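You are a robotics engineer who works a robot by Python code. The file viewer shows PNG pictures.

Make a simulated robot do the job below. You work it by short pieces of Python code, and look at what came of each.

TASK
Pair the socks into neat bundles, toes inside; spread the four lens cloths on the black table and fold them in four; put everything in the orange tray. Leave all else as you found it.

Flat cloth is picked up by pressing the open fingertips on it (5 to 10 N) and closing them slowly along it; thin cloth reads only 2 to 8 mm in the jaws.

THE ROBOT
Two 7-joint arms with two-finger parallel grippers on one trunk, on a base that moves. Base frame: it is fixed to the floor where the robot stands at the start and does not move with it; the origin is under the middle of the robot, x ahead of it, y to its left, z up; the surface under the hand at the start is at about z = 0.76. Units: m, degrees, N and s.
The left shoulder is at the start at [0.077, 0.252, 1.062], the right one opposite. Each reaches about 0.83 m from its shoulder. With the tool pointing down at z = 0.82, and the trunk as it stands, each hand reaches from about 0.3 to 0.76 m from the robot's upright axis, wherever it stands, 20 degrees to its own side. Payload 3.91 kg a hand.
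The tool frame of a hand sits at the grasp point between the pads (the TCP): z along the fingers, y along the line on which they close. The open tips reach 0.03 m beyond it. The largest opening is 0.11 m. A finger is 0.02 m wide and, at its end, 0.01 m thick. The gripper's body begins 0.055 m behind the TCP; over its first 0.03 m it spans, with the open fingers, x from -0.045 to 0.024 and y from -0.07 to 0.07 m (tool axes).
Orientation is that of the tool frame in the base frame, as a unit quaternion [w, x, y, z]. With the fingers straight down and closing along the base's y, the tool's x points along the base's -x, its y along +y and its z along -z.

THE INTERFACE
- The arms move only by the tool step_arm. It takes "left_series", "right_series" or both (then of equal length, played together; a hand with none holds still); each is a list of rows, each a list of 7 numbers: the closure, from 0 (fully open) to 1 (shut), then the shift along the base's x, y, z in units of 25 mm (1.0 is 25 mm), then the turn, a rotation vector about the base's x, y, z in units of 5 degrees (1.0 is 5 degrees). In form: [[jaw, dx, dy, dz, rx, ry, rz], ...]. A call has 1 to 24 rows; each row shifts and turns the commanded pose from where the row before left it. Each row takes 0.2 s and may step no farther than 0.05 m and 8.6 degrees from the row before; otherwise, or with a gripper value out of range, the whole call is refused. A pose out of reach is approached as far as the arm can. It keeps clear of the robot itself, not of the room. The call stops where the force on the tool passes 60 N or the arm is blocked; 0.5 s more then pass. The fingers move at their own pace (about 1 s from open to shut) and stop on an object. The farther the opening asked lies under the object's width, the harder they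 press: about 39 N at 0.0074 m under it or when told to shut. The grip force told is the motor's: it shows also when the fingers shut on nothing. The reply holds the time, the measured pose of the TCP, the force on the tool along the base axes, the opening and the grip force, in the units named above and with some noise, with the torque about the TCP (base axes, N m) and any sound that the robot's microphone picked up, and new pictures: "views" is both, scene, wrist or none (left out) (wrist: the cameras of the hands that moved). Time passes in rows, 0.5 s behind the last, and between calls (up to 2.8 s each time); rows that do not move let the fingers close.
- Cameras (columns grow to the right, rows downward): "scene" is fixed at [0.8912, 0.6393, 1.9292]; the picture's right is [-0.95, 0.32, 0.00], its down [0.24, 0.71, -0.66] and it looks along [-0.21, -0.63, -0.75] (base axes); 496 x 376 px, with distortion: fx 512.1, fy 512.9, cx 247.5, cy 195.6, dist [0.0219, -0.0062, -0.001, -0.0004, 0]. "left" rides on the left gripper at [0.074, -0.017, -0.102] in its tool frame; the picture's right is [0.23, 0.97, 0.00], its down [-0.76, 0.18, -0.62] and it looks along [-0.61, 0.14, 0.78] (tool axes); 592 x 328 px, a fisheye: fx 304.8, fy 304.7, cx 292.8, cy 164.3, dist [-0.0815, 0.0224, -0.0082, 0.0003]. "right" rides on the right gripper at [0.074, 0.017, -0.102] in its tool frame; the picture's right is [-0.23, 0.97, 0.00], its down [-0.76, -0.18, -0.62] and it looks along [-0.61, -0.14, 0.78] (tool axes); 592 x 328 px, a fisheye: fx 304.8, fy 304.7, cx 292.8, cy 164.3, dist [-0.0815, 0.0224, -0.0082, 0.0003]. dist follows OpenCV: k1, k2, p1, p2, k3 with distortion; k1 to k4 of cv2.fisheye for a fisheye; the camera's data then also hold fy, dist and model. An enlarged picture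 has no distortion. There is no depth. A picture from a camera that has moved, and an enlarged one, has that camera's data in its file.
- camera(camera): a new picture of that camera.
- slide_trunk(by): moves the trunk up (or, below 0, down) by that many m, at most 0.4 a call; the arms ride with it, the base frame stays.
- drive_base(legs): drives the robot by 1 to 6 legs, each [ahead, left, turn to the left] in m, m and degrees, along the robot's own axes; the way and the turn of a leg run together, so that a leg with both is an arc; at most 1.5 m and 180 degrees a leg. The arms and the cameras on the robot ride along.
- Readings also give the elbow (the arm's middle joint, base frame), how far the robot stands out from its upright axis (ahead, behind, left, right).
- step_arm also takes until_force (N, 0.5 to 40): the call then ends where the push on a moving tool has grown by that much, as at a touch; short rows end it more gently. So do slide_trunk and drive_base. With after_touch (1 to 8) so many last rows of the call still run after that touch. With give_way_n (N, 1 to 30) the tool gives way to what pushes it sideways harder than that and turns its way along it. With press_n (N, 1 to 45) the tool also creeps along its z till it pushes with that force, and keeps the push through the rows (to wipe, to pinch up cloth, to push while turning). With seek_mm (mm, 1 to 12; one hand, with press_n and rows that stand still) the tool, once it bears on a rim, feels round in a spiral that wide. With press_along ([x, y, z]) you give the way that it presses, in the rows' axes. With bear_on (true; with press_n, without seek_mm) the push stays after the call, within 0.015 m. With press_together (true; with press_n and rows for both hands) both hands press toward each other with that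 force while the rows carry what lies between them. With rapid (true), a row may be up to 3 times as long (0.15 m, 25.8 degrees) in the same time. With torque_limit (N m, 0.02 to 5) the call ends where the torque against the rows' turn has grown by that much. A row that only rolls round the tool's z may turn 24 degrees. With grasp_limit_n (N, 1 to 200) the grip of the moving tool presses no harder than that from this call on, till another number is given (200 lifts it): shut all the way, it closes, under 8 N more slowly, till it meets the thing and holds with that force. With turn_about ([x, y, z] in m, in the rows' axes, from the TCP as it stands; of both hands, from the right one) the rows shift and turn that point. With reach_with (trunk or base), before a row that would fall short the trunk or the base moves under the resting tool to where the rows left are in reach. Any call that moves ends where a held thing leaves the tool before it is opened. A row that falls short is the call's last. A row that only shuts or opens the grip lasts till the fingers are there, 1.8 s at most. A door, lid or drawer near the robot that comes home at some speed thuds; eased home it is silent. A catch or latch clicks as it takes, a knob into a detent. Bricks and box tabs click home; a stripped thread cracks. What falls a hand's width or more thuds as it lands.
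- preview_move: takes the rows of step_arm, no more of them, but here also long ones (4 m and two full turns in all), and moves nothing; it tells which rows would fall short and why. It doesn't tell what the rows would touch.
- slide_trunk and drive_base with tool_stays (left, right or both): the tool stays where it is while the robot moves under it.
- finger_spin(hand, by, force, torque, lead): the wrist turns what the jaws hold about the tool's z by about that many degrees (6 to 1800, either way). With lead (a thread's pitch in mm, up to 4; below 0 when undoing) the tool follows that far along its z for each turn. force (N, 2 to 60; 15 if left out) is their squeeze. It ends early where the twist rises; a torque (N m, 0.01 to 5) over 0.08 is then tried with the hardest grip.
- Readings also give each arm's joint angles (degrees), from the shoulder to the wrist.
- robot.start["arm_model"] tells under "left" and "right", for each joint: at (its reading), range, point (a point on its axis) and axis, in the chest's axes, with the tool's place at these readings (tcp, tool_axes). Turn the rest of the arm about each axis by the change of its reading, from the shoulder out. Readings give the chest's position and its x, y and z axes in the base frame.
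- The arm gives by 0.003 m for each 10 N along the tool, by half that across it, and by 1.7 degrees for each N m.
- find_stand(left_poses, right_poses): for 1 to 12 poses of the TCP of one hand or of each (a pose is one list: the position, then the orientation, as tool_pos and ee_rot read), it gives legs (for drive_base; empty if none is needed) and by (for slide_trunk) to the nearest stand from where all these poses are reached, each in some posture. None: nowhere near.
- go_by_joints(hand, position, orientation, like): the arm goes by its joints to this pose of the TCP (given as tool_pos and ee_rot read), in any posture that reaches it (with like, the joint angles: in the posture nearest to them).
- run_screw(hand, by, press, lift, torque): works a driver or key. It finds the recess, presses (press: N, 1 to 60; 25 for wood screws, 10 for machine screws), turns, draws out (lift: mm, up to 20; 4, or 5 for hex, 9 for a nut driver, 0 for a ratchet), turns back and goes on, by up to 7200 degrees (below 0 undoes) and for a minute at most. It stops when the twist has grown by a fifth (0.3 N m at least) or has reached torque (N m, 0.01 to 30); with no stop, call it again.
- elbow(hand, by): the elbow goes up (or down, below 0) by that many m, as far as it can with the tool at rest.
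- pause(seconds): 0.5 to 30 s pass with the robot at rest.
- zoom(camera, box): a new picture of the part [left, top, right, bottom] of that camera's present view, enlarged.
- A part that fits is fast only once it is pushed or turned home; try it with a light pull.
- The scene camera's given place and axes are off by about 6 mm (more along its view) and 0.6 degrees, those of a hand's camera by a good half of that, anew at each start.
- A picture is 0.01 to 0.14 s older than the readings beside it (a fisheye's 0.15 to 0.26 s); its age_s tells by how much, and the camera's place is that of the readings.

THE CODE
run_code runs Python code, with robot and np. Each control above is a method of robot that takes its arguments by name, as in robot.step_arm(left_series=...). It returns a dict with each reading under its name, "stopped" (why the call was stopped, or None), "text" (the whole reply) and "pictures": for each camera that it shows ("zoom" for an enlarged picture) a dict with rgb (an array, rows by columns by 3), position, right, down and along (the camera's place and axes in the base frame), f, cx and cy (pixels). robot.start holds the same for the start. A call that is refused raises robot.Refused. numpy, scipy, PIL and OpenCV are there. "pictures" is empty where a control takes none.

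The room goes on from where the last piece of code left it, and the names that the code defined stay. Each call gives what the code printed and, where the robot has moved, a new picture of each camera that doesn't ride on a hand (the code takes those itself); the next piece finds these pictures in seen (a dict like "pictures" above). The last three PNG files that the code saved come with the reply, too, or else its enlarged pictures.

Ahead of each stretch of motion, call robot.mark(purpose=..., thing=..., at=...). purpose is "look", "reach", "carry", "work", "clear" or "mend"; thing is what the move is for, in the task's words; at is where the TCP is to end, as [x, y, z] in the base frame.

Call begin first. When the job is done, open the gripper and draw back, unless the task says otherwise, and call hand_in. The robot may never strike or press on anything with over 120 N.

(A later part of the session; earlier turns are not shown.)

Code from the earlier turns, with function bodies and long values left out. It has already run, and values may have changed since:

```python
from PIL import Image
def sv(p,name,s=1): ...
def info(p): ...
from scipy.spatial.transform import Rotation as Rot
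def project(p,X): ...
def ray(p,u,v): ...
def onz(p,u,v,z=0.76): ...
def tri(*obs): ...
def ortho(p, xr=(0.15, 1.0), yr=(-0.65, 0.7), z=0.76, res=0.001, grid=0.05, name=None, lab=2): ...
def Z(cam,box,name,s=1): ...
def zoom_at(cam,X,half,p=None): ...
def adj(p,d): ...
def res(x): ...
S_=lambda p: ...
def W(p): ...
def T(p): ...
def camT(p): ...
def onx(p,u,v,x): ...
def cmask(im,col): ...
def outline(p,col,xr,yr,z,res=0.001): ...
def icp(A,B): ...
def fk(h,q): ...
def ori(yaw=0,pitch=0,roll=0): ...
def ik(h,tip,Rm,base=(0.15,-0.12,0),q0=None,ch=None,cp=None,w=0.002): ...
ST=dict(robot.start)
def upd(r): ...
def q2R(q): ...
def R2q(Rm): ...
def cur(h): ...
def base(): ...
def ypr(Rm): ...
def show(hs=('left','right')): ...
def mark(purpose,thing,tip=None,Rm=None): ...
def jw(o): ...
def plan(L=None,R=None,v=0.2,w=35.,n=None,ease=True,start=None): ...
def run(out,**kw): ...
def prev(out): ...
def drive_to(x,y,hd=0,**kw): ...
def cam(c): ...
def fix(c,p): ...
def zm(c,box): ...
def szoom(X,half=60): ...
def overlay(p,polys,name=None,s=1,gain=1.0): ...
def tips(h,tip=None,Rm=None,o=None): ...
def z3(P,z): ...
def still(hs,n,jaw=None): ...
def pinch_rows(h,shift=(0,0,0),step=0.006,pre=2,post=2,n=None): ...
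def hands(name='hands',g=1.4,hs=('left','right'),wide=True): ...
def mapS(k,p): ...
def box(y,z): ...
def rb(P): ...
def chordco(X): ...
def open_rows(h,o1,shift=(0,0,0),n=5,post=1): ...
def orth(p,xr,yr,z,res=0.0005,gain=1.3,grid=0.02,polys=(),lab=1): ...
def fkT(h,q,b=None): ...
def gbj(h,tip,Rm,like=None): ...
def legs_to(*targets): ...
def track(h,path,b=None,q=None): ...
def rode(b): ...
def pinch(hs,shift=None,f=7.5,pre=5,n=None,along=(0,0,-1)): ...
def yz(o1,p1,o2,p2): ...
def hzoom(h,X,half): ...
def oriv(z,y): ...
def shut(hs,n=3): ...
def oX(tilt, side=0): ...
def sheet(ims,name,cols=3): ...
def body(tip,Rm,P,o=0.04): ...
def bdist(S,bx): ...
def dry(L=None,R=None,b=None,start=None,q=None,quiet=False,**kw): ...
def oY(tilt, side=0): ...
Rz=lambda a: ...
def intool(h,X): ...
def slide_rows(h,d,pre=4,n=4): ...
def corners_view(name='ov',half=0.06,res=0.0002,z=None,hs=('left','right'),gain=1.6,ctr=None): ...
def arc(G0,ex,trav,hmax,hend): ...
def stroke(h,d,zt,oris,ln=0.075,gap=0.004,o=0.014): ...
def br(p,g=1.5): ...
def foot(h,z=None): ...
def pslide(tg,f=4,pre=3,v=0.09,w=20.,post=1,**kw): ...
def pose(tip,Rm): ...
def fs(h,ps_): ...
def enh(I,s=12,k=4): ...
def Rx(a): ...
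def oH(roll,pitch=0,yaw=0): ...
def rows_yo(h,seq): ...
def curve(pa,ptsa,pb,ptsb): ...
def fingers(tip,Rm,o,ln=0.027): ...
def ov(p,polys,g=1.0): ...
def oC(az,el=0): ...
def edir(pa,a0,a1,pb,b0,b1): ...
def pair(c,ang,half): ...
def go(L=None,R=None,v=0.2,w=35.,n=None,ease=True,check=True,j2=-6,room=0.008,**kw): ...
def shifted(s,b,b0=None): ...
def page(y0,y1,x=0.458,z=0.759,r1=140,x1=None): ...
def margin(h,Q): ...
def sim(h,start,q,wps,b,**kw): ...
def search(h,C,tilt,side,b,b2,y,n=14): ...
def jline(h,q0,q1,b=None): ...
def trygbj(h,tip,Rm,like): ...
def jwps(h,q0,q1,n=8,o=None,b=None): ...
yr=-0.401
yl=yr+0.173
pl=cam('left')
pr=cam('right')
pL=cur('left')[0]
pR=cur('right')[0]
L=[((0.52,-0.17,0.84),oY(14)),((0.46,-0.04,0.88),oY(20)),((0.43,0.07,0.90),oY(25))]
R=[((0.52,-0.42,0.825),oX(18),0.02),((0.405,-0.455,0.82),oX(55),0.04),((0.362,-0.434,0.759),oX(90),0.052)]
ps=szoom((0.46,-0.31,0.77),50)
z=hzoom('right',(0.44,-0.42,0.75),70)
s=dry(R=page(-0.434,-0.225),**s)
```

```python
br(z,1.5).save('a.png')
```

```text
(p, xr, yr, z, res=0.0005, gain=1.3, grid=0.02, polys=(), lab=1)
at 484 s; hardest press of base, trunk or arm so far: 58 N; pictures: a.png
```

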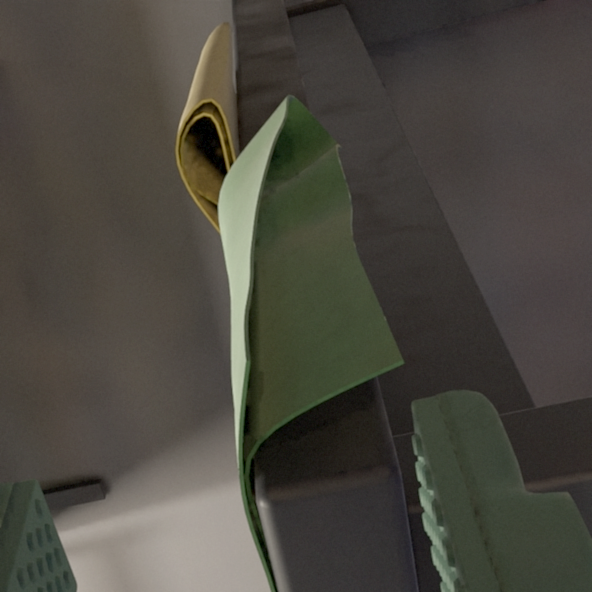

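```python
print(np.round(z['position'],3))
for nm,(u,v),xs in [('corner top',(258,490),(0.385,0.39)),('corner bottom',(398,478),(0.385,0.39)),('bottom near tip',(403,363),(0.39,0.40,0.41)),('bend',(252,452),(0.39,0.40)),('top near tip',(247,360),(0.39,0.40,0.41)),('crease tip',(290,97),(0.53,0.546)),('mid edge',(353,240),(0.45,0.46,0.47)),('edge2',(340,147),(0.5,0.52)),('top edge mid',(258,230),(0.45,0.46,0.47))]:
    print(nm,[onx(z,u,v,x).round(4).tolist() for x in xs])
polys=fingers(np.array([0.458,-0.424,0.759]),oX(90),0.076)+fingers(cur('right')[0],oX(90),0.052)
ov(z,polys,1.5).resize((900,900)).save('a.png')
```

```text
[ 0.231 -0.509  0.742]
corner top [[0.385, -0.4183, 0.7573], [0.39, -0.4153, 0.7578]]
corner bottom [[0.385, -0.4153, 0.7347], [0.39, -0.4123, 0.7345]]
bottom near tip [[0.39, -0.4325, 0.7311], [0.4, -0.4277, 0.7304], [0.41, -0.423, 0.7298]]
bend [[0.39, -0.4226, 0.7573], [0.4, -0.4172, 0.7583]]
top near tip [[0.39, -0.4385, 0.7547], [0.4, -0.4341, 0.7555], [0.41, -0.4297, 0.7563]]
crease tip [[0.53, -0.4429, 0.7403], [0.546, -0.4394, 0.7402]]
mid edge [[0.45, -0.4321, 0.7335], [0.46, -0.4286, 0.7331], [0.47, -0.4251, 0.7327]]
edge2 [[0.5, -0.4364, 0.7312], [0.52, -0.4311, 0.7304]]
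top edge mid [[0.45, -0.4383, 0.7515], [0.46, -0.4351, 0.7519], [0.47, -0.4318, 0.7524]]
at 484 s; hardest press of base, trunk or arm so far: 58 N; pictures: a.png
```

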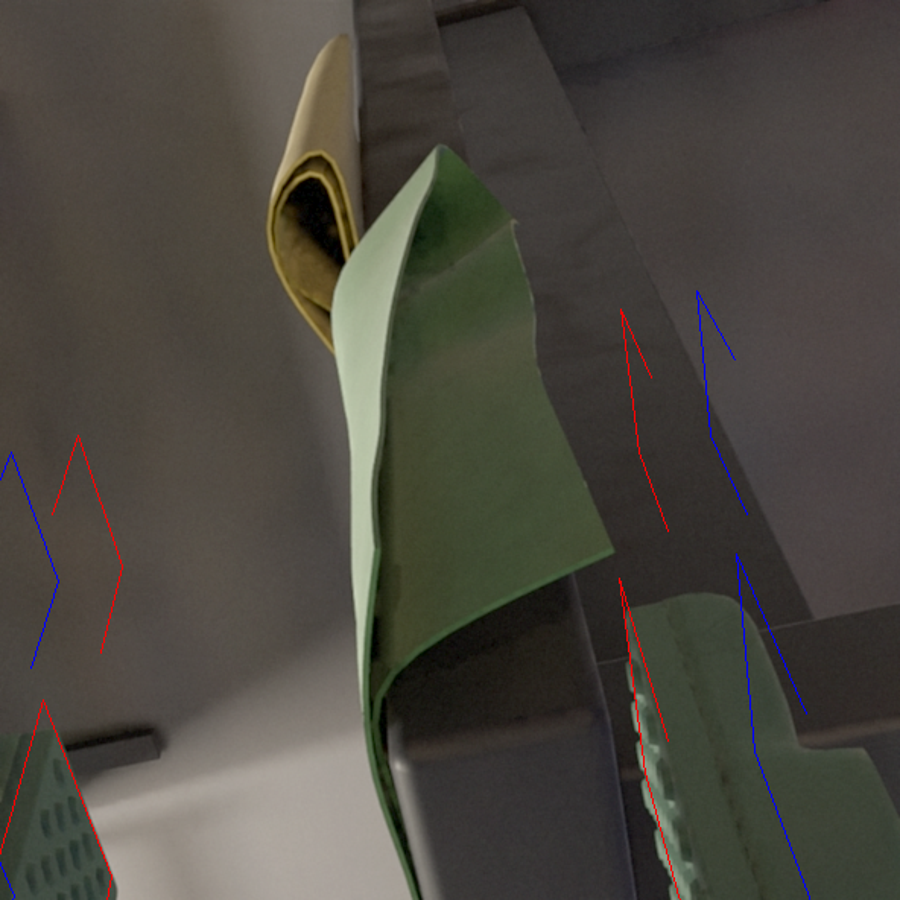

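```python
mark('reach','green lens cloth',(0.458,-0.424,0.759),oX(90))
seq=[((0.365,-0.431,0.759),0.076),((0.369,-0.428,0.759),0.076),((0.374,-0.425,0.759),0.076),((0.382,-0.424,0.759),0.076),((0.398,-0.424,0.759),0.076),((0.42,-0.424,0.759),0.076),((0.44,-0.424,0.759),0.076),((0.453,-0.424,0.759),0.076),((0.458,-0.424,0.759),0.076)]
out={'right':rows_yo('right',seq)}
print(prev(out))
run(out); show(['right'])
p=cam('right'); z=hzoom('right',np.array([0.47,-0.425,0.745]),90)
sheet([br(p,1.5),ov(z,fingers(cur('right')[0],cur('right')[1],0.076),1.5)],'a',2)
```

```text
every row is in reach
t 485.8 stopped None base [-0.11  -0.214 -0.136]
  right tip [ 0.4576 -0.424   0.7589] ypr [ 89.8   0.2 -90.1] F [-0.5 -0.2  0.3] open 0.0761 grip 0.1 q [92, 44, -112, 112, -44, -84, 29] elb [ 0.18 -0.68  0.92]
  > right joints allow a turn about the tool's z of: [160.0, -220.0]
  > hardest press of base, trunk or arm so far: 58 N
  > stops so far: 1
at 486 s; hardest press of base, trunk or arm so far: 58 N; pictures: scene, a.png
```

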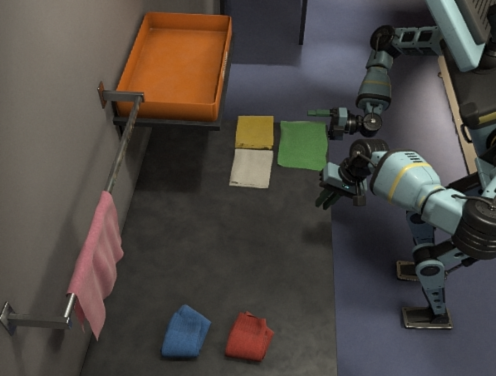

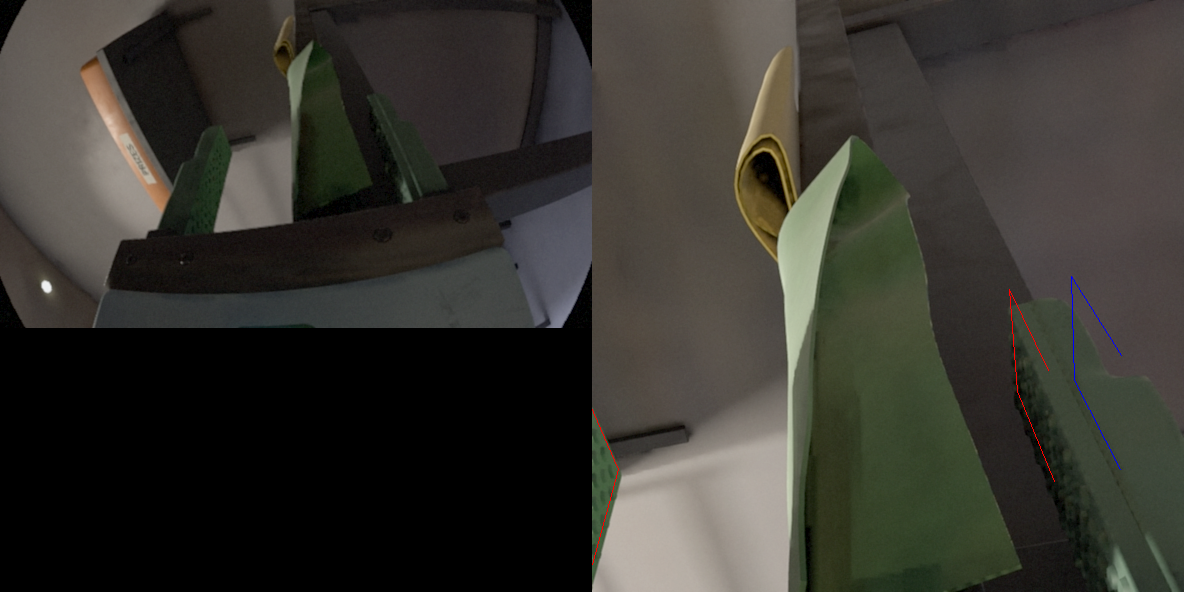

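```python
print([onx(z,429,568,x).round(4).tolist() for x in (0.39,0.40,0.41)],[onx(z,340,330,x).round(4).tolist() for x in (0.45,0.46,0.47)])
mark('reach','green lens cloth',(0.458,-0.434,0.759),oX(90))
yo=[(-0.425,.066),(-0.425,.058),(-0.427,.058),(-0.432,.054),(-0.437,.05),(-0.441,.042),(-0.444,.033),(-0.445,.024),(-0.445,.016),(-0.440,.016),(-0.434,.016)]
out={'right':rows_yo('right',[((0.458,y,0.759),o) for y,o in yo])}
run(out); show(['right'])
p=cam('right'); z=hzoom('right',np.array([0.46,-0.43,0.755]),80)
sheet([br(p,1.5),br(z,1.5)],'a',2)
```

```text
[[0.39, -0.4363, 0.7329], [0.4, -0.4266, 0.7314], [0.41, -0.4168, 0.73]] [[0.45, -0.4335, 0.7347], [0.46, -0.4282, 0.7341], [0.47, -0.4229, 0.7335]]
t 489.2 stopped None base [-0.11  -0.214 -0.136]
  right tip [ 0.4586 -0.4339  0.7591] ypr [ 89.9  -0.3 -90.2] F [-0.2 -0.3  0. ] open 0.0162 grip 0.1 q [93, 45, -113, 112, -45, -83, 29] elb [ 0.18 -0.69  0.92]
  > right joints allow a turn about the tool's z of: [160.0, -220.0]
  > hardest press of base, trunk or arm so far: 58 N
  > stops so far: 1
at 489 s; hardest press of base, trunk or arm so far: 58 N; pictures: scene, a.png
```

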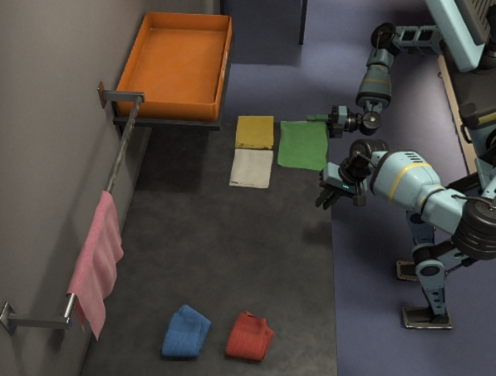

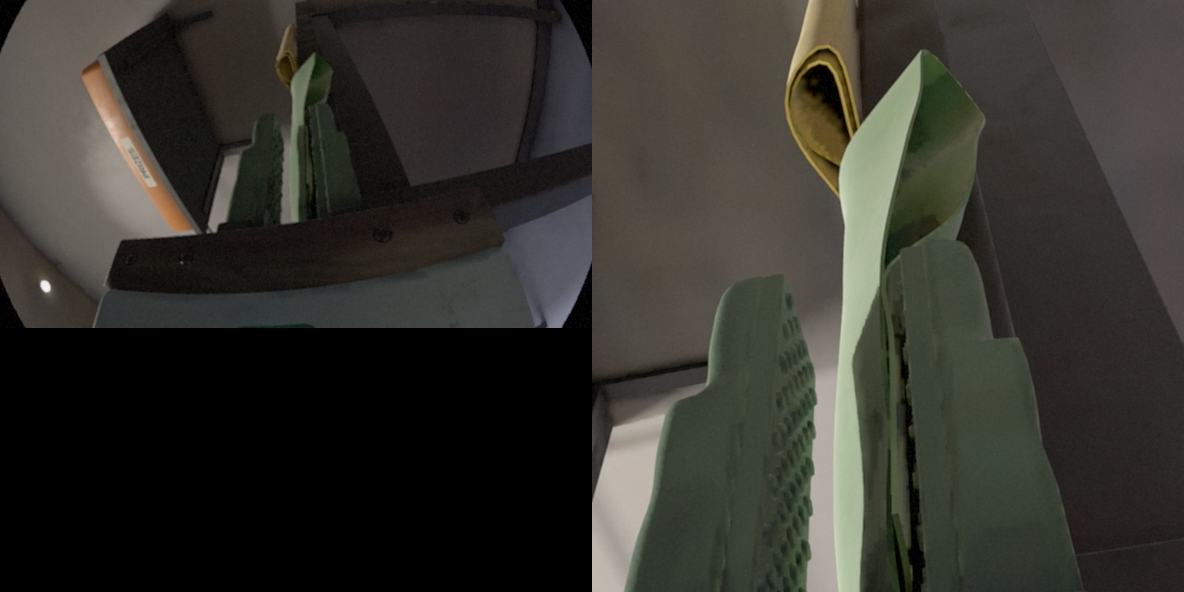

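```python
shut(['right']); show(['right'])
wp=page(-0.434,-0.225,x=0.459,x1=0.461)
mark('work','green lens cloth',wp[-1][0],wp[-1][1])
if ST['right_opening']>0.0008:
    go(R=wp,v=0.13,w=45); show(['right'])
p=cam('right'); s=szoom(np.array([0.48,-0.28,0.76]),50)
sheet([br(p,1.5),orth(s,(0.36,0.62),(-0.44,-0.14),0.76,res=0.0005)],'a',2)
```

```text
t 490.3 stopped None base [-0.11  -0.214 -0.136]
  right tip [ 0.4587 -0.4342  0.76  ] ypr [ 89.7  -0.1 -90.2] F [-0.4 -0.4  2.9] open 0.0024 grip 38.9 q [93, 45, -113, 112, -45, -83, 29] elb [ 0.18 -0.69  0.93]
  > right joints allow a turn about the tool's z of: [160.0, -220.0]
  > hardest press of base, trunk or arm so far: 58 N
  > stops so far: 1
t 494.9 stopped None base [-0.11  -0.214 -0.136]
  right tip [ 0.4603 -0.2251  0.7887] ypr [-90.3 -40.   90. ] F [-0.2 -0.3  0.7] open 0.0024 grip 39.2 q [103, 8, -120, 100, -21, -102, -113] elb [ 0.28 -0.49  0.94]
  > right joints allow a turn about the tool's z of: [330.0, -90.0]
  > hardest press of base, trunk or arm so far: 58 N
  > stops so far: 1
at 495 s; hardest press of base, trunk or arm so far: 58 N; pictures: scene, a.png
```

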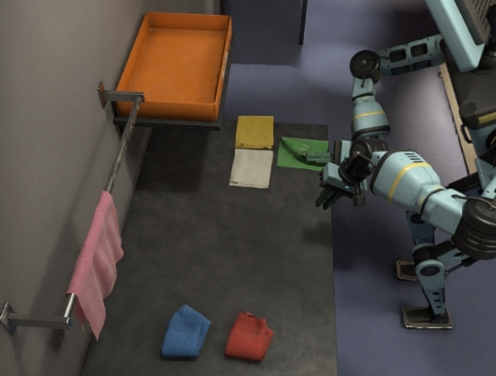

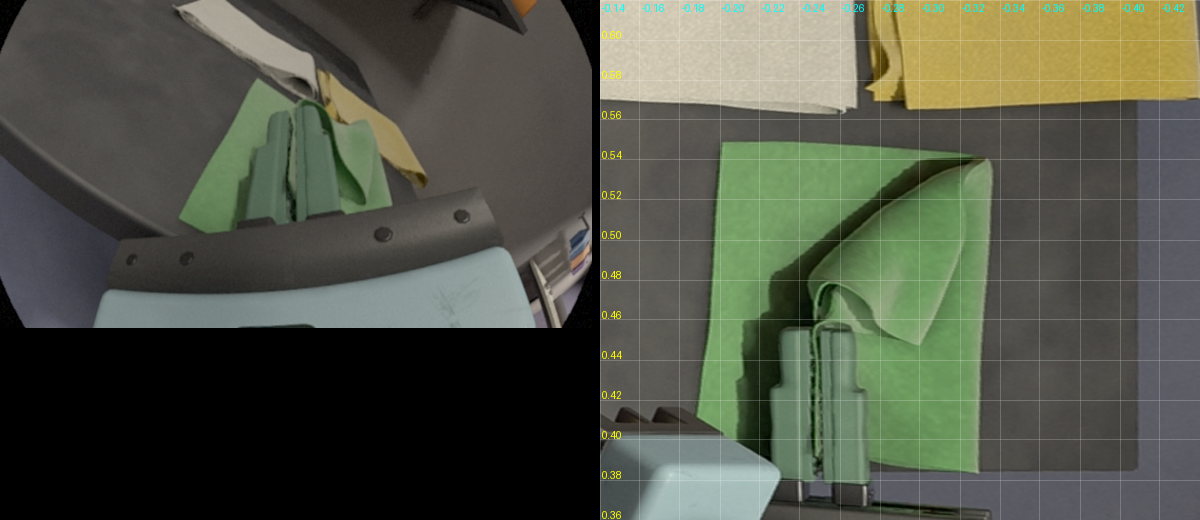

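```python
X=np.array([0.49,-0.27,0.78])
s=szoom(X,36); z=hzoom('right',X,70); pl=cam('left')
sheet([br(s,1.3),br(z,1.5),br(pl,1.5)],'a',3)
print(np.round(z['position'],3),np.round(pl['position'],3),project(pl,X))
```

```text
[ 0.329 -0.177  0.85 ] [0.359 0.144 1.012] [246.6916 259.2511]
at 495 s; hardest press of base, trunk or arm so far: 58 N; pictures: a.png
```

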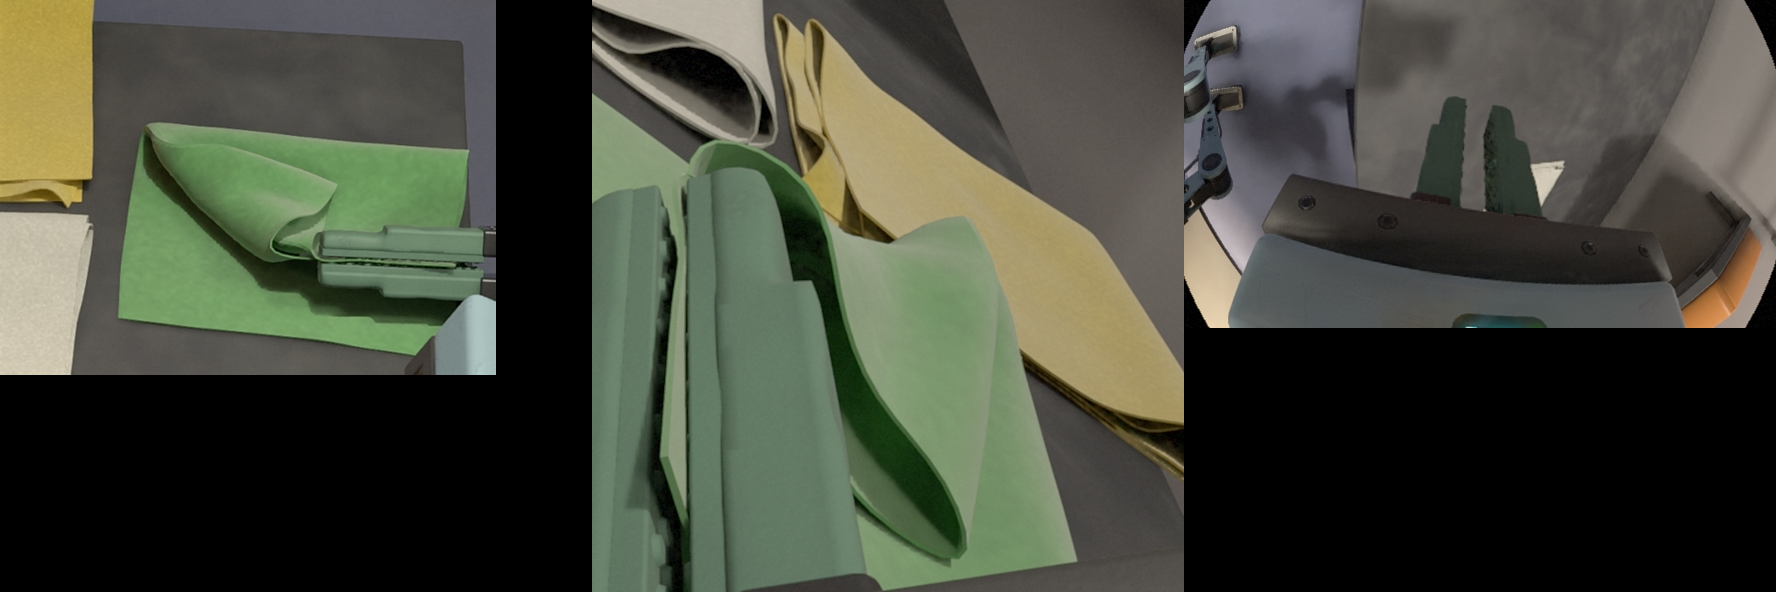

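```python
br(s,1.3).resize((992,750),Image.LANCZOS).save('a.png'); br(z,1.6).resize((1184,1184),Image.LANCZOS).save('b.png')
print('C',tri((s,336,184),(z,372,555)))
print('near-left corner',tri((s,119,318),(p,258,78)))
print('root far',tri((s,150,124),(z,372,218)))
print('B',tri((s,274,250),(z,125,143)))
print('tip up',tri((s,320,231),(z,165,170)))
print('crease near',onz(s,468,151,0.765))
```

```text
C (array([ 0.4488, -0.2867,  0.7731]), [0.0012, 0.0012])
near-left corner (array([ 0.5491, -0.2072,  0.7584]), [0.0039, 0.0039])
root far (array([ 0.5394, -0.2999,  0.7889]), [0.0016, 0.0016])
B (array([ 0.4792, -0.2247,  0.7907]), [0.0034, 0.0034])
tip up (array([ 0.459 , -0.2258,  0.8001]), [0.0011, 0.0011])
crease near [ 0.3846 -0.3221  0.765 ]
at 495 s; hardest press of base, trunk or arm so far: 58 N; pictures: a.png, b.png
```

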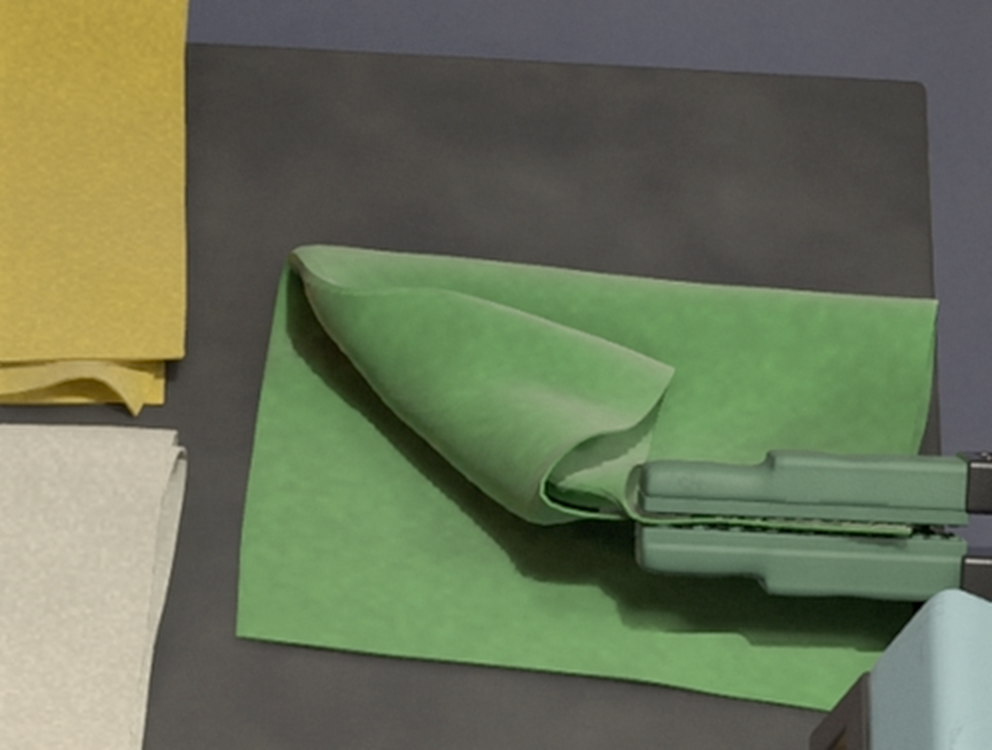

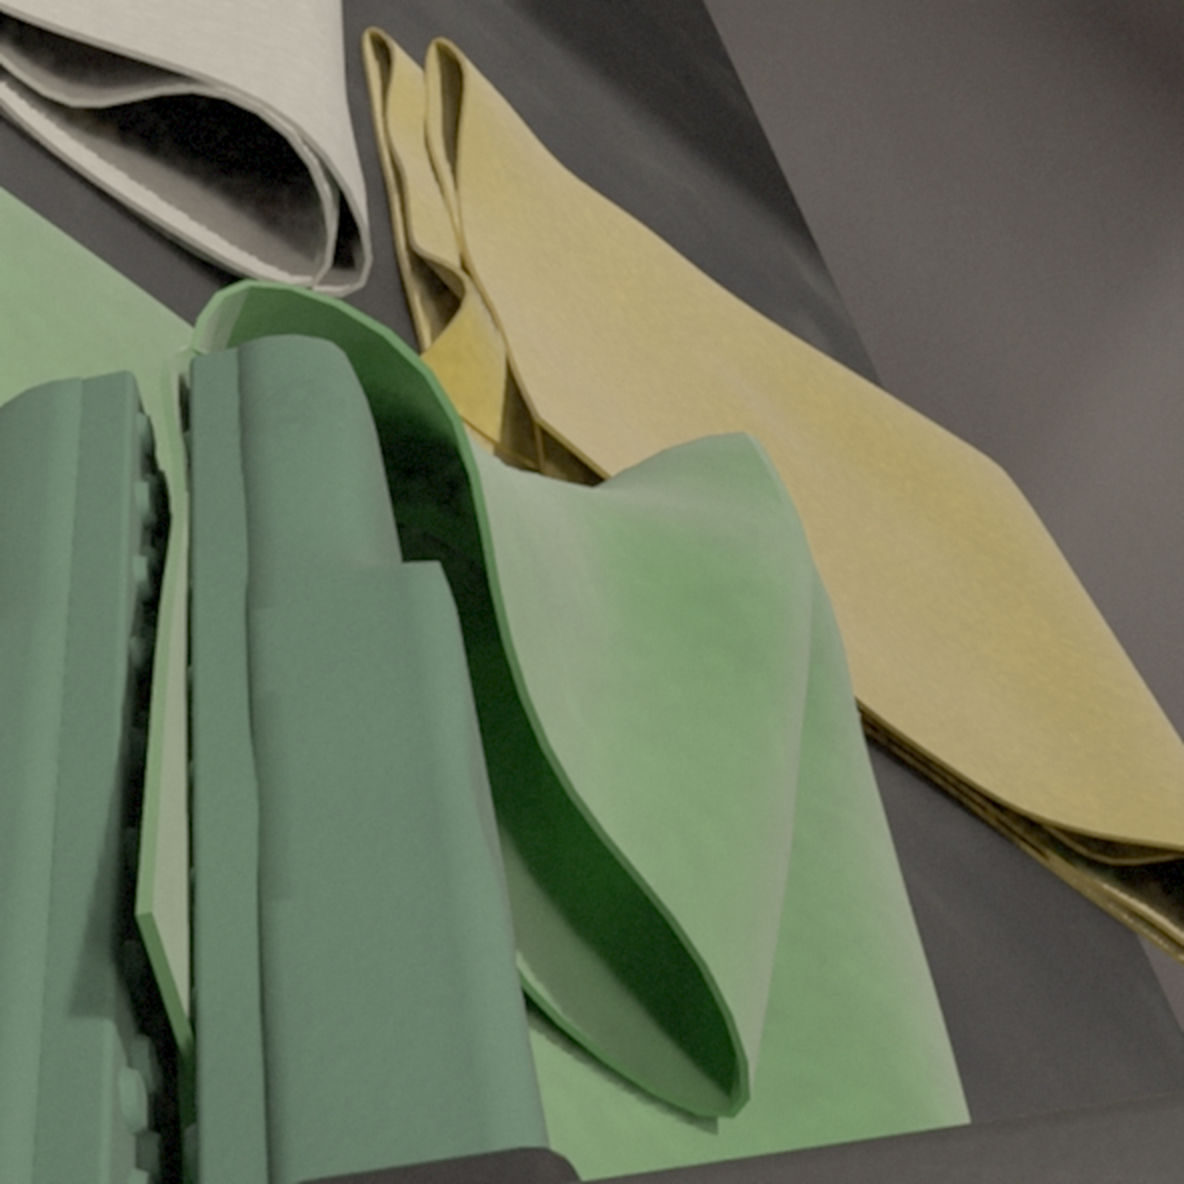

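```python
u=np.array([0,np.cos(np.radians(40)),np.sin(np.radians(40))])
p0=np.array([0.461,-0.217,0.789])
for nm,Ra,Rb,Rc in(('oY',ori(-110,45,0),oY(0),ori(-180,20,0)),):
    for b in (None,):
        d=dry(R=[(p0,oH(140)),(p0+0.05*u,oH(140)),((0.47,-0.22,0.86),Rot.from_euler('y',45,degrees=True).as_matrix()@oH(160)),((0.478,-0.283,0.83),oY(10))],v=0.15,w=45)
        print(d['q']['right'].round())
for bb in((-0.11,-0.214,0),(0.0,-0.16,0),(0.05,-0.1,0),(0.05,-0.2,0)):
    print(bb)
    try:
        d2=dry(R=[((0.478,-0.283,0.83),oY(10)),((0.478,-0.283,0.765),oY(0)),((0.48,-0.255,0.81),ori(-135,0,0)),((0.535,-0.245,0.80),Rot.from_euler('y',25,degrees=True).as_matrix()@ori(-180))],b=bb,start=d['start'],q=d['q'])
        print(d2['q']['right'].round())
    except Exception as e: print(e)
print([ (j['range']) for j in robot.start['arm_model']['right']['joints']] if 'joints' in robot.start['arm_model']['right'] else robot.start['arm_model']['right'])
```

```text
right n 15 err 0.2656 min [103, 3, -147, 98, -21, -103, -172] max [170, 32, -93, 110, 103, -35, -113] elb [ 0.21 -0.69  1.08] {'table': -0.009}
   hand-hand 0.131
[ 170.   32. -147.  102.  103.  -49. -172.]
(-0.11, -0.214, 0)
right n 18 err 0.457 min [113, -10, -147, 22, 68, -99, -172] max [170, 47, -76, 117, 145, -43, -160] elb [ 0.29 -0.39  1.06] {'shelf': 0.025}
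   hand-hand 0.209
[ 125.  -10. -134.   22.  145.  -94. -160.]
(0.0, -0.16, 0)
right n 18 err 0.1871 min [127, 11, -126, 62, 70, -91, -172] max [152, 48, -107, 121, 123, -62, -134] elb [ 0.41 -0.45  1.08] {'shelf': 0.025}
   hand-hand 0.209
[ 127.   11. -112.   62.  123.  -91. -134.]
(0.05, -0.1, 0)
right n 18 err 0.0977 min [137, -1, -147, 84, 86, -80, -172] max [170, 36, -125, 136, 129, -9, -133] elb [ 0.44 -0.45  1.13] {'shelf': 0.025}
   hand-hand 0.152
[ 137.   22. -125.   84.  129.  -80. -133.]
(0.05, -0.2, 0)
right n 18 err 0.0439 min [130, 10, -141, 75, 90, -83, -169] max [155, 22, -114, 125, 126, -42, -125] elb [ 0.46 -0.48  1.1 ] {'shelf': 0.025}
   hand-hand 0.209
[ 130.   10. -115.   75.  126.  -83. -125.]
{'at': [25.45, 135.71, 41.24, 92.03, 140.44, -109.93, 32.23], 'range': [[-66.0, 170.0], [-23.0, 147.0], [-147.0, 147.0], [2.0, 144.0], [-164.0, 164.0], [-115.0, 115.0], [-172.0, 172.0]], 'point': [[0.02, -0.182, 0.0], [0.02, -0.252, 0.0], [-0.0107, -0.3217, 0.0645], [-0.068, -0.4702, 0.2373], [-0.0283, -0.4419, 0.3278], [0.0744, -0.3382, 0.4772], [0.1038, -0.3381, 0.4307]], 'axis': [[0.0, -1.0, 0.0], [-0.9029, 0.0, -0.4298], [-0.3077, -0.6983, 0.6464], [-0.8209, 0.5382, 0.1907], [0.4917, 0.4964, 0.7155], [0.4479, -0.8488, 0.2811], [0.5344, 0.0022, -0.8452]], 'slides': [False, False, False, False, False, False, False], 'tcp': [0.1759, -0.3378, 0.3166], 'tool_axes': [[-0.8452, 0.0054, -0.5344], [0.0034, 1.0, 0.0047], [0.5344, 0.0022, -0.8452]]}
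at 495 s; hardest press of base, trunk or arm so far: 58 N; pictures: none, as the robot has not moved
```

```python
def Ry(a): return Rot.from_euler('y',a,degrees=True).as_matrix()
d=dry(R=[(p0,oH(140)),(p0+0.05*u,oH(140)),((0.44,-0.21,0.87),oH(95,25)),((0.42,-0.27,0.87),oH(40,45)),((0.40,-0.283,0.85),oX(25))],v=0.15,w=45); print(d['q']['right'].round())
for bb in((-0.03,-0.214,0),(0.03,-0.214,0),(0.03,-0.12,0)):
    print(bb)
    st=shifted(d['start'],bb,base())
    d2=dry(R=[((0.478,-0.283,0.82),oX(5)),((0.478,-0.283,0.765),oX(0)),((0.48,-0.255,0.81),ori(45,0,0)),((0.535,-0.245,0.80),Ry(20)@ori(0))],b=bb,start=st,q=d['q'])
    print(d2['q']['right'].round())
print('LEFT')
for bb in((-0.11,-0.214,0),(-0.04,-0.28,0),(0.0,-0.3,0)):
    print(bb)
    st=shifted({h:cur(h) for h in('left','right')},bb,base()); st['right']=cur('right')
    d2=dry(L=[((0.47,-0.15,0.92),oY(10)),((0.478,-0.283,0.85),oY(5)),((0.478,-0.283,0.765),oY(0)),((0.49,-0.275,0.82),ori(-135,0,0)),((0.535,-0.245,0.80),Ry(10)@ori(-180))],b=bb,start=st)
    print(d2['q']['left'].round())
```

```text
right n 22 err 0.0001 min [81, 3, -120, 98, -21, -115, -117] max [105, 19, -56, 123, 41, -102, -20] elb [ 0.25 -0.55  0.9 ] {'table': -0.009}
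   hand-hand 0.137
[  90.   18.  -57.  117.   41. -115.  -20.]
(-0.03, -0.214, 0)
Traceback (most recent call last):
  File "code215", line 5, in <module>
    st=shifted(d['start'],bb,base())
  File "code167", line 3, in shifted
    b0=b0 or base(); sh=np.array([b[0]-b0[0],b[1]-b0[1],0]); return dict(start={h:(s['start'][h][0]+sh,s['start'][h][1]) for h in('left','right')},q=s['q'])
                                                                                   ~^^^^^^^^^
KeyError: 'start'
at 495 s; hardest press of base, trunk or arm so far: 58 N; pictures: none, as the robot has not moved
```

```python
for bb in((-0.03,-0.214,0),(0.03,-0.214,0),(0.03,-0.12,0)):
    print(bb)
    d2=dry(R=[((0.478,-0.283,0.82),oX(5)),((0.478,-0.283,0.765),oX(0)),((0.48,-0.255,0.81),ori(45,0,0)),((0.535,-0.245,0.80),Ry(20)@ori(0))],b=bb,**shifted(d,bb))
    print(d2['q']['right'].round())
print('LEFT')
for bb in((-0.11,-0.214,0),(-0.04,-0.28,0),(0.0,-0.3,0)):
    print(bb)
    st=shifted(dict(start={h:cur(h) for h in('left','right')},q=None),bb)['start']; st['right']=cur('right')
    d2=dry(L=[((0.47,-0.15,0.92),oY(10)),((0.478,-0.283,0.85),oY(5)),((0.478,-0.283,0.765),oY(0)),((0.49,-0.275,0.82),ori(-135,0,0)),((0.535,-0.245,0.80),Ry(10)@ori(-180))],b=bb,start=st)
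    print(d2['q']['left'].round())
```

```text
(-0.03, -0.214, 0)
right n 20 err 0.0002 min [88, -1, -61, 49, 41, -115, -26] max [104, 19, -55, 117, 70, -111, 46] elb [ 0.37 -0.43  0.97] {'shelf': 0.037}
   hand-hand 0.202
[ 104.   -1.  -59.   49.   70. -114.   46.]
(0.03, -0.214, 0)
right n 20 err 0.0002 min [88, 7, -65, 72, 41, -115, -19] max [99, 21, -57, 119, 78, -110, 62] elb [ 0.42 -0.48  0.94] {'shelf': 0.037}
   hand-hand 0.197
[  99.    7.  -62.   72.   78. -115.   62.]
(0.03, -0.12, 0)
right n 20 err 0.0002 min [83, 19, -63, 82, 41, -115, -22] max [99, 35, -54, 125, 83, -110, 58] elb [ 0.41 -0.47  0.95] {'shelf': 0.037}
   hand-hand 0.238
[  99.   21.  -63.   82.   83. -115.   58.]
LEFT
(-0.11, -0.214, 0)
left n 28 err 0.0203 min [120, -22, -122, 11, 79, -91, -150] max [150, 59, -100, 120, 126, -68, -23] elb [ 0.27 -0.1   1.04] {}
   hand-hand 0.027
[ 122.  -20. -122.   13.  126.  -87. -150.]
(-0.04, -0.28, 0)
left n 26 err 0.0 min [125, 7, -117, 62, 79, -85, -127] max [151, 59, -104, 120, 107, -68, -12] elb [ 0.37 -0.02  1.07] {}
   hand-hand 0.027
[ 125.    7. -104.   62.  107.  -85. -127.]
(0.0, -0.3, 0)
left n 26 err 0.0002 min [127, 12, -117, 78, 79, -82, -119] max [153, 59, -105, 124, 106, -67, -6] elb [0.41 0.01 1.08] {}
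   hand-hand 0.027
[ 127.   14. -105.   78.  106.  -82. -119.]
at 495 s; hardest press of base, trunk or arm so far: 58 N; pictures: none, as the robot has not moved
```

```python
for bb in((-0.06,-0.214,0),(-0.04,-0.214,0),(-0.04,-0.24,0),(-0.06,-0.25,0),(-0.04,-0.26,0),(-0.05,-0.24,-6)):
    print(bb)
    st=shifted(dict(start={h:cur(h) for h in('left','right')},q=None),bb)['start']; st['right']=cur('right')
    d2=dry(L=[((0.478,-0.15,0.92),oY(12)),((0.478,-0.283,0.85),ori(-98)),((0.478,-0.288,0.765),ori(-98)),((0.495,-0.275,0.82),ori(-135,0,0)),((0.537,-0.245,0.795),Ry(12)@ori(-175))],b=bb,start=st)
    print(d2['q']['left'].round(),d2['q']['right'].round())
```

```text
(-0.06, -0.214, 0)
left n 25 err 0.0002 min [120, -13, -117, 29, 79, -92, -134] max [150, 59, -102, 120, 107, -68, -15] elb [ 0.33 -0.06  1.04] {}
   hand-hand 0.028
[ 120.  -13. -102.   29.  107.  -92. -134.] [ 101.    8. -122.  107.  -23. -111. -114.]
(-0.04, -0.214, 0)
left n 26 err 0.0002 min [122, -7, -117, 43, 79, -89, -126] max [151, 59, -102, 120, 107, -68, -12] elb [ 0.36 -0.03  1.05] {}
   hand-hand 0.029
[ 122.   -7. -102.   43.  107.  -89. -126.] [ 100.    7. -123.  110.  -24. -114. -115.]
(-0.04, -0.24, 0)
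left n 25 err 0.0001 min [122, -2, -117, 50, 79, -88, -125] max [151, 59, -103, 120, 108, -68, -13] elb [ 0.37 -0.03  1.06] {}
   hand-hand 0.029
[ 122.   -2. -103.   50.  108.  -88. -125.] [ 100.    3. -121.  106.  -23. -114. -116.]
(-0.06, -0.25, 0)
left n 25 err 0.0002 min [122, -4, -117, 42, 79, -90, -131] max [151, 59, -103, 120, 108, -68, -18] elb [ 0.35 -0.05  1.05] {}
   hand-hand 0.029
[ 122.   -4. -103.   42.  108.  -90. -131.] [ 100.    2. -120.  102.  -21. -111. -115.]
(-0.04, -0.26, 0)
left n 24 err 0.0001 min [123, 2, -117, 54, 79, -87, -125] max [151, 59, -103, 120, 108, -68, -15] elb [ 0.37 -0.03  1.06] {}
   hand-hand 0.028
[ 123.    2. -103.   54.  108.  -87. -125.] [  99.    0. -120.  103.  -22. -114. -116.]
(-0.05, -0.24, -6)
left n 25 err 0.0001 min [124, 8, -119, 59, 77, -86, -121] max [154, 70, -104, 125, 108, -69, -11] elb [ 0.39 -0.01  1.06] {}
   hand-hand 0.029
[ 124.    8. -104.   59.  108.  -86. -121.] [ 100.   -2. -121.  100.  -22. -107. -116.]
at 495 s; hardest press of base, trunk or arm so far: 58 N; pictures: none, as the robot has not moved
```

```python
Rp=ori(-98)
mark('mend','green lens cloth',(0.478,-0.288,0.815),Rp)
drive_to(-0.04,-0.25,0,tool_stays='right'); show()
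if not ST.get('stopped'):
    go(L=[((0.485,-0.14,0.90),oY(12),0.032),((0.479,-0.27,0.855),ori(-97),0.032),((0.478,-0.288,0.815),Rp,0.032)],v=0.2,w=35)
    show()
X=np.array([0.475,-0.285,0.785])
z=hzoom('right',X,70); zl=hzoom('left',X,80); s=szoom(X,36)
F=fingers(cur('left')[0],cur('left')[1],0.032); G=fingers(np.array([0.478,-0.288,0.773]),Rp,0.032)
sheet([ov(z,F+G,1.5),ov(zl,F+G,1.5),br(s,1.3)],'a',3)
```

```text
t 497.4 stopped None base [-0.043 -0.25   0.064]
  left tip [0.4974 0.0366 0.9001] ypr [-90.    0.1  25.1] F [1.5 0.4 2.3] open 0.0119 grip 0.1 q [151, 59, -117, 120, 79, -68, -28] elb [0.21 0.27 1.14]
  right tip [ 0.4594 -0.2247  0.7889] ypr [-90.2 -40.   89.8] F [-0.7 -0.3  0. ] open 0.0024 grip 39.1 q [99, 2, -120, 104, -23, -113, -117] elb [ 0.34 -0.49  0.92]
  > hardest press of base, trunk or arm so far: 58 N
  > stops so far: 1
t 500.0 stopped None base [-0.043 -0.25   0.064]
  left tip [ 0.4782 -0.2886  0.8146] ypr [-98.    0.3  -0.2] F [-0.1 -0.2  0.4] open 0.0319 grip 0.1 q [132, 3, -109, 80, 104, -74, -25] elb [ 0.36 -0.01  1.11]
  right tip [ 0.4595 -0.2247  0.7892] ypr [-90.2 -40.   89.9] F [-0.5 -0.   0.1] open 0.0024 grip 39.1 q [99, 2, -120, 104, -23, -113, -117] elb [ 0.34 -0.49  0.92]
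  > left joints allow a turn about the tool's z of: [140.0, -210.0]
  > hardest press of base, trunk or arm so far: 58 N
  > stops so far: 1
at 500 s; hardest press of base, trunk or arm so far: 58 N; pictures: scene, a.png
```

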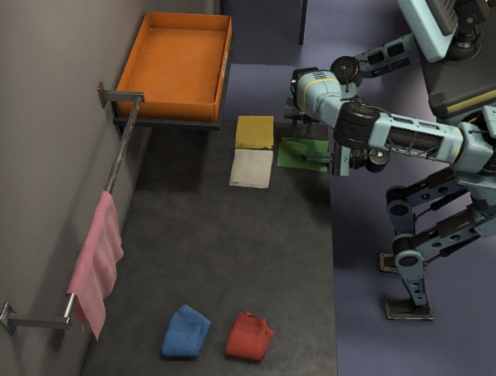

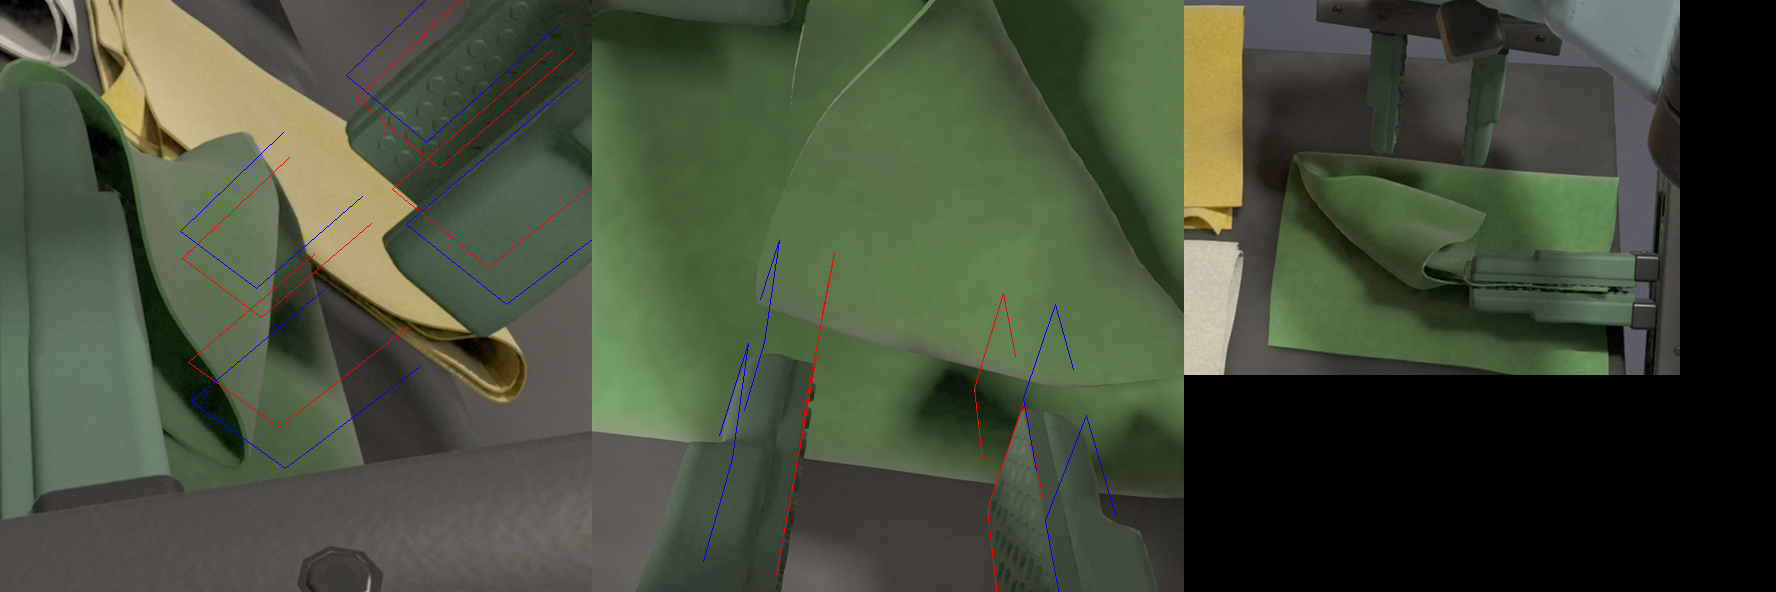

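```python
for zz in(0.775,0.78,0.785):
    print(zz,[onz(zl,u_,v_,zz).round(4).tolist() for u_,v_ in((165,300),(300,345),(448,385),(592,378),(235,105))])
# offset between the arms, seen on the left fingertip in the right camera
tipL,RL=cur('left')
print('corner right+scene',tri((z,243,464),(s,1486-1184,213)))
print('corner left+scene',tri((zl,165,300),(s,1486-1184,213)))
print('corner left+right',tri((zl,165,300),(z,243,464)))
for sg in(-1,1):
  for a in(-.01,.01):
    P=tipL+RL[:,1]*sg*0.026+RL[:,0]*a; print(P.round(4),project(z,P).round())
print(onx(z,383,238,0.4535).round(4),onx(z,478,336,0.451).round(4))
```

```text
0.775 [[0.4498, -0.2851, 0.775], [0.4753, -0.2916, 0.775], [0.5048, -0.2972, 0.775], [0.5323, -0.2932, 0.775], [0.4615, -0.251, 0.775]]
0.78 [[0.4505, -0.283, 0.78], [0.4752, -0.2893, 0.78], [0.5038, -0.2948, 0.78], [0.5306, -0.2908, 0.78], [0.4618, -0.2499, 0.78]]
0.785 [[0.4512, -0.2809, 0.785], [0.4752, -0.287, 0.785], [0.5029, -0.2923, 0.785], [0.5288, -0.2885, 0.785], [0.4622, -0.2488, 0.785]]
corner right+scene (array([ 0.4489, -0.2863,  0.7709]), [0.0001, 0.0001])
corner left+scene (array([ 0.449 , -0.2873,  0.7697]), [0.0002, 0.0002])
corner left+right (array([ 0.4493, -0.2868,  0.7707]), [0.0, 0.0])
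[ 0.451  -0.2949  0.8147] [507. 305.]
[ 0.4538 -0.2751  0.8146] [407. 224.]
[ 0.5025 -0.3021  0.8146] [427. 143.]
[ 0.5053 -0.2823  0.8145] [347.  75.]
[ 0.4535 -0.274   0.8113] [ 0.451  -0.2963  0.8087]
at 500 s; hardest press of base, trunk or arm so far: 58 N; pictures: none, as the robot has not moved
```

```python
Rp=ori(-99)
mark('mend','green lens cloth',(0.478,-0.2885,0.768),Rp)
go(L=[((0.478,-0.2885,0.773),Rp)],v=0.07)
pinch(['left'],f=6.5,pre=4,n=5); show()
X=np.array([0.475,-0.285,0.775])
z=hzoom('right',X,70); zl=hzoom('left',X,80); s=szoom(X,36)
sheet([br(z,1.5),br(zl,1.5),br(s,1.3)],'a',3)
```

```text
t 505.0 stopped None base [-0.043 -0.25   0.064]
  left tip [ 0.4774 -0.2873  0.7674] ypr [-98.7  -0.4   0.2] F [-0.9  3.2  6. ] open 0.0016 grip 39.3 q [128, 2, -111, 79, 100, -72, -25] elb [ 0.37 -0.02  1.08]
  right tip [ 0.4601 -0.2253  0.7887] ypr [-90.4 -39.9  89.8] F [ 0.8 -2.4 -1.1] open 0.0024 grip 38.6 q [99, 2, -120, 104, -22, -113, -117] elb [ 0.34 -0.49  0.92]
  > left joints allow a turn about the tool's z of: [140.0, -200.0]
  > hardest press of base, trunk or arm so far: 58 N
  > stops so far: 1
at 505 s; hardest press of base, trunk or arm so far: 58 N; pictures: scene, a.png
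```

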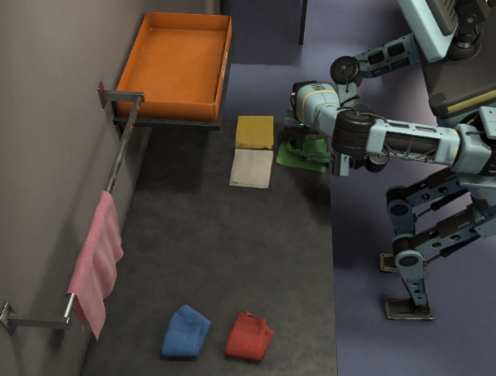

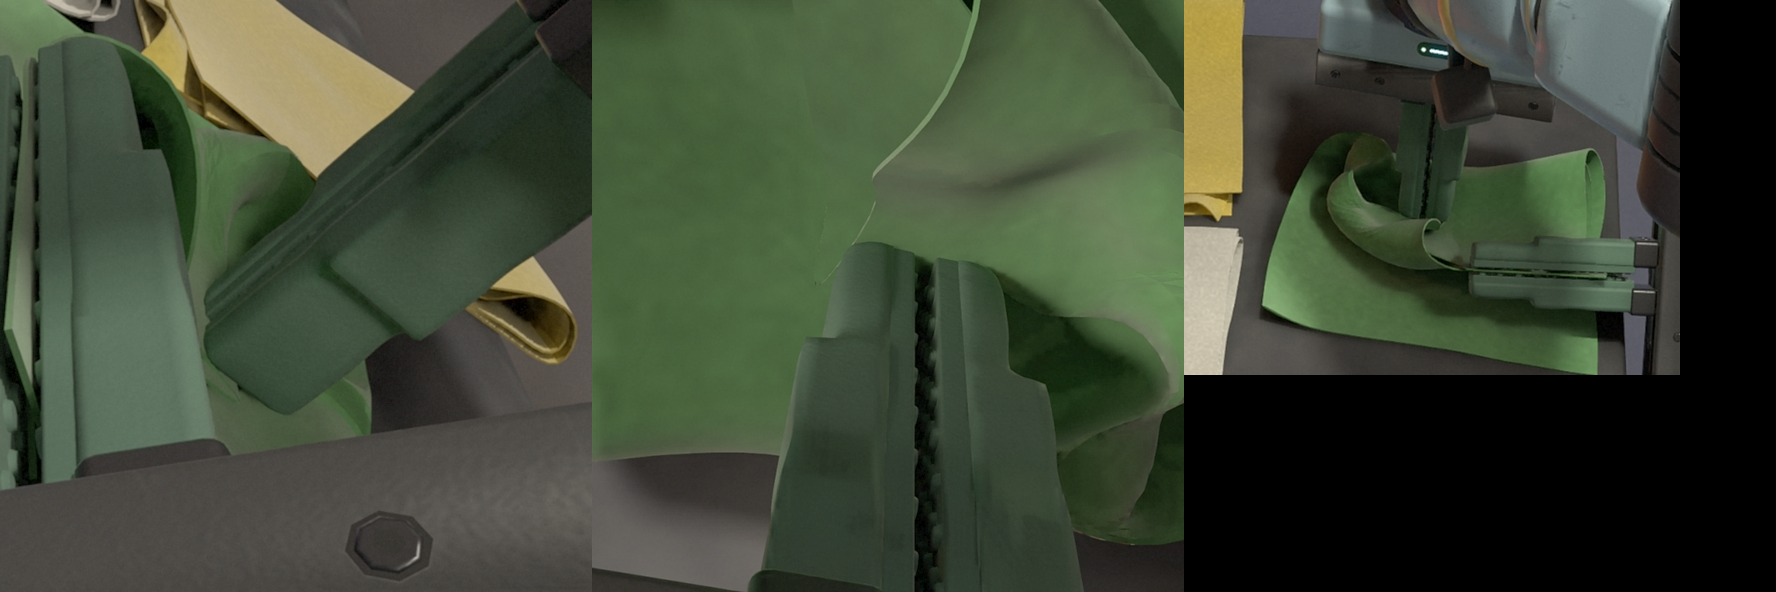

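```python
mark('mend','green lens cloth',(0.537,-0.245,0.795),Ry(12)@ori(-175))
go(L=[((0.482,-0.283,0.792),ori(-104))],v=0.06); show()
X=np.array([0.485,-0.285,0.78])
z=hzoom('right',X,80); zl=hzoom('left',X,100); s=szoom(X,36)
sheet([br(z,1.6),br(zl,1.5),br(s,1.3).resize((783,592))],'a',3)
```

```text
t 506.3 stopped None base [-0.043 -0.25   0.064]
  left tip [ 0.4828 -0.2835  0.7899] ypr [-104.1   -0.1    0.1] F [-0.5  0.8  0.2] open 0.0016 grip 38.9 q [129, 3, -108, 79, 100, -74, -31] elb [ 0.37 -0.01  1.09]
  right tip [ 0.4595 -0.2247  0.7888] ypr [-90.2 -40.   89.9] F [ 0.3 -0.9  0.3] open 0.0024 grip 38.9 q [99, 2, -120, 104, -23, -113, -117] elb [ 0.34 -0.49  0.92]
  > left joints allow a turn about the tool's z of: [140.0, -210.0]
  > hardest press of base, trunk or arm so far: 58 N
  > stops so far: 1
at 506 s; hardest press of base, trunk or arm so far: 58 N; pictures: scene, a.png
```

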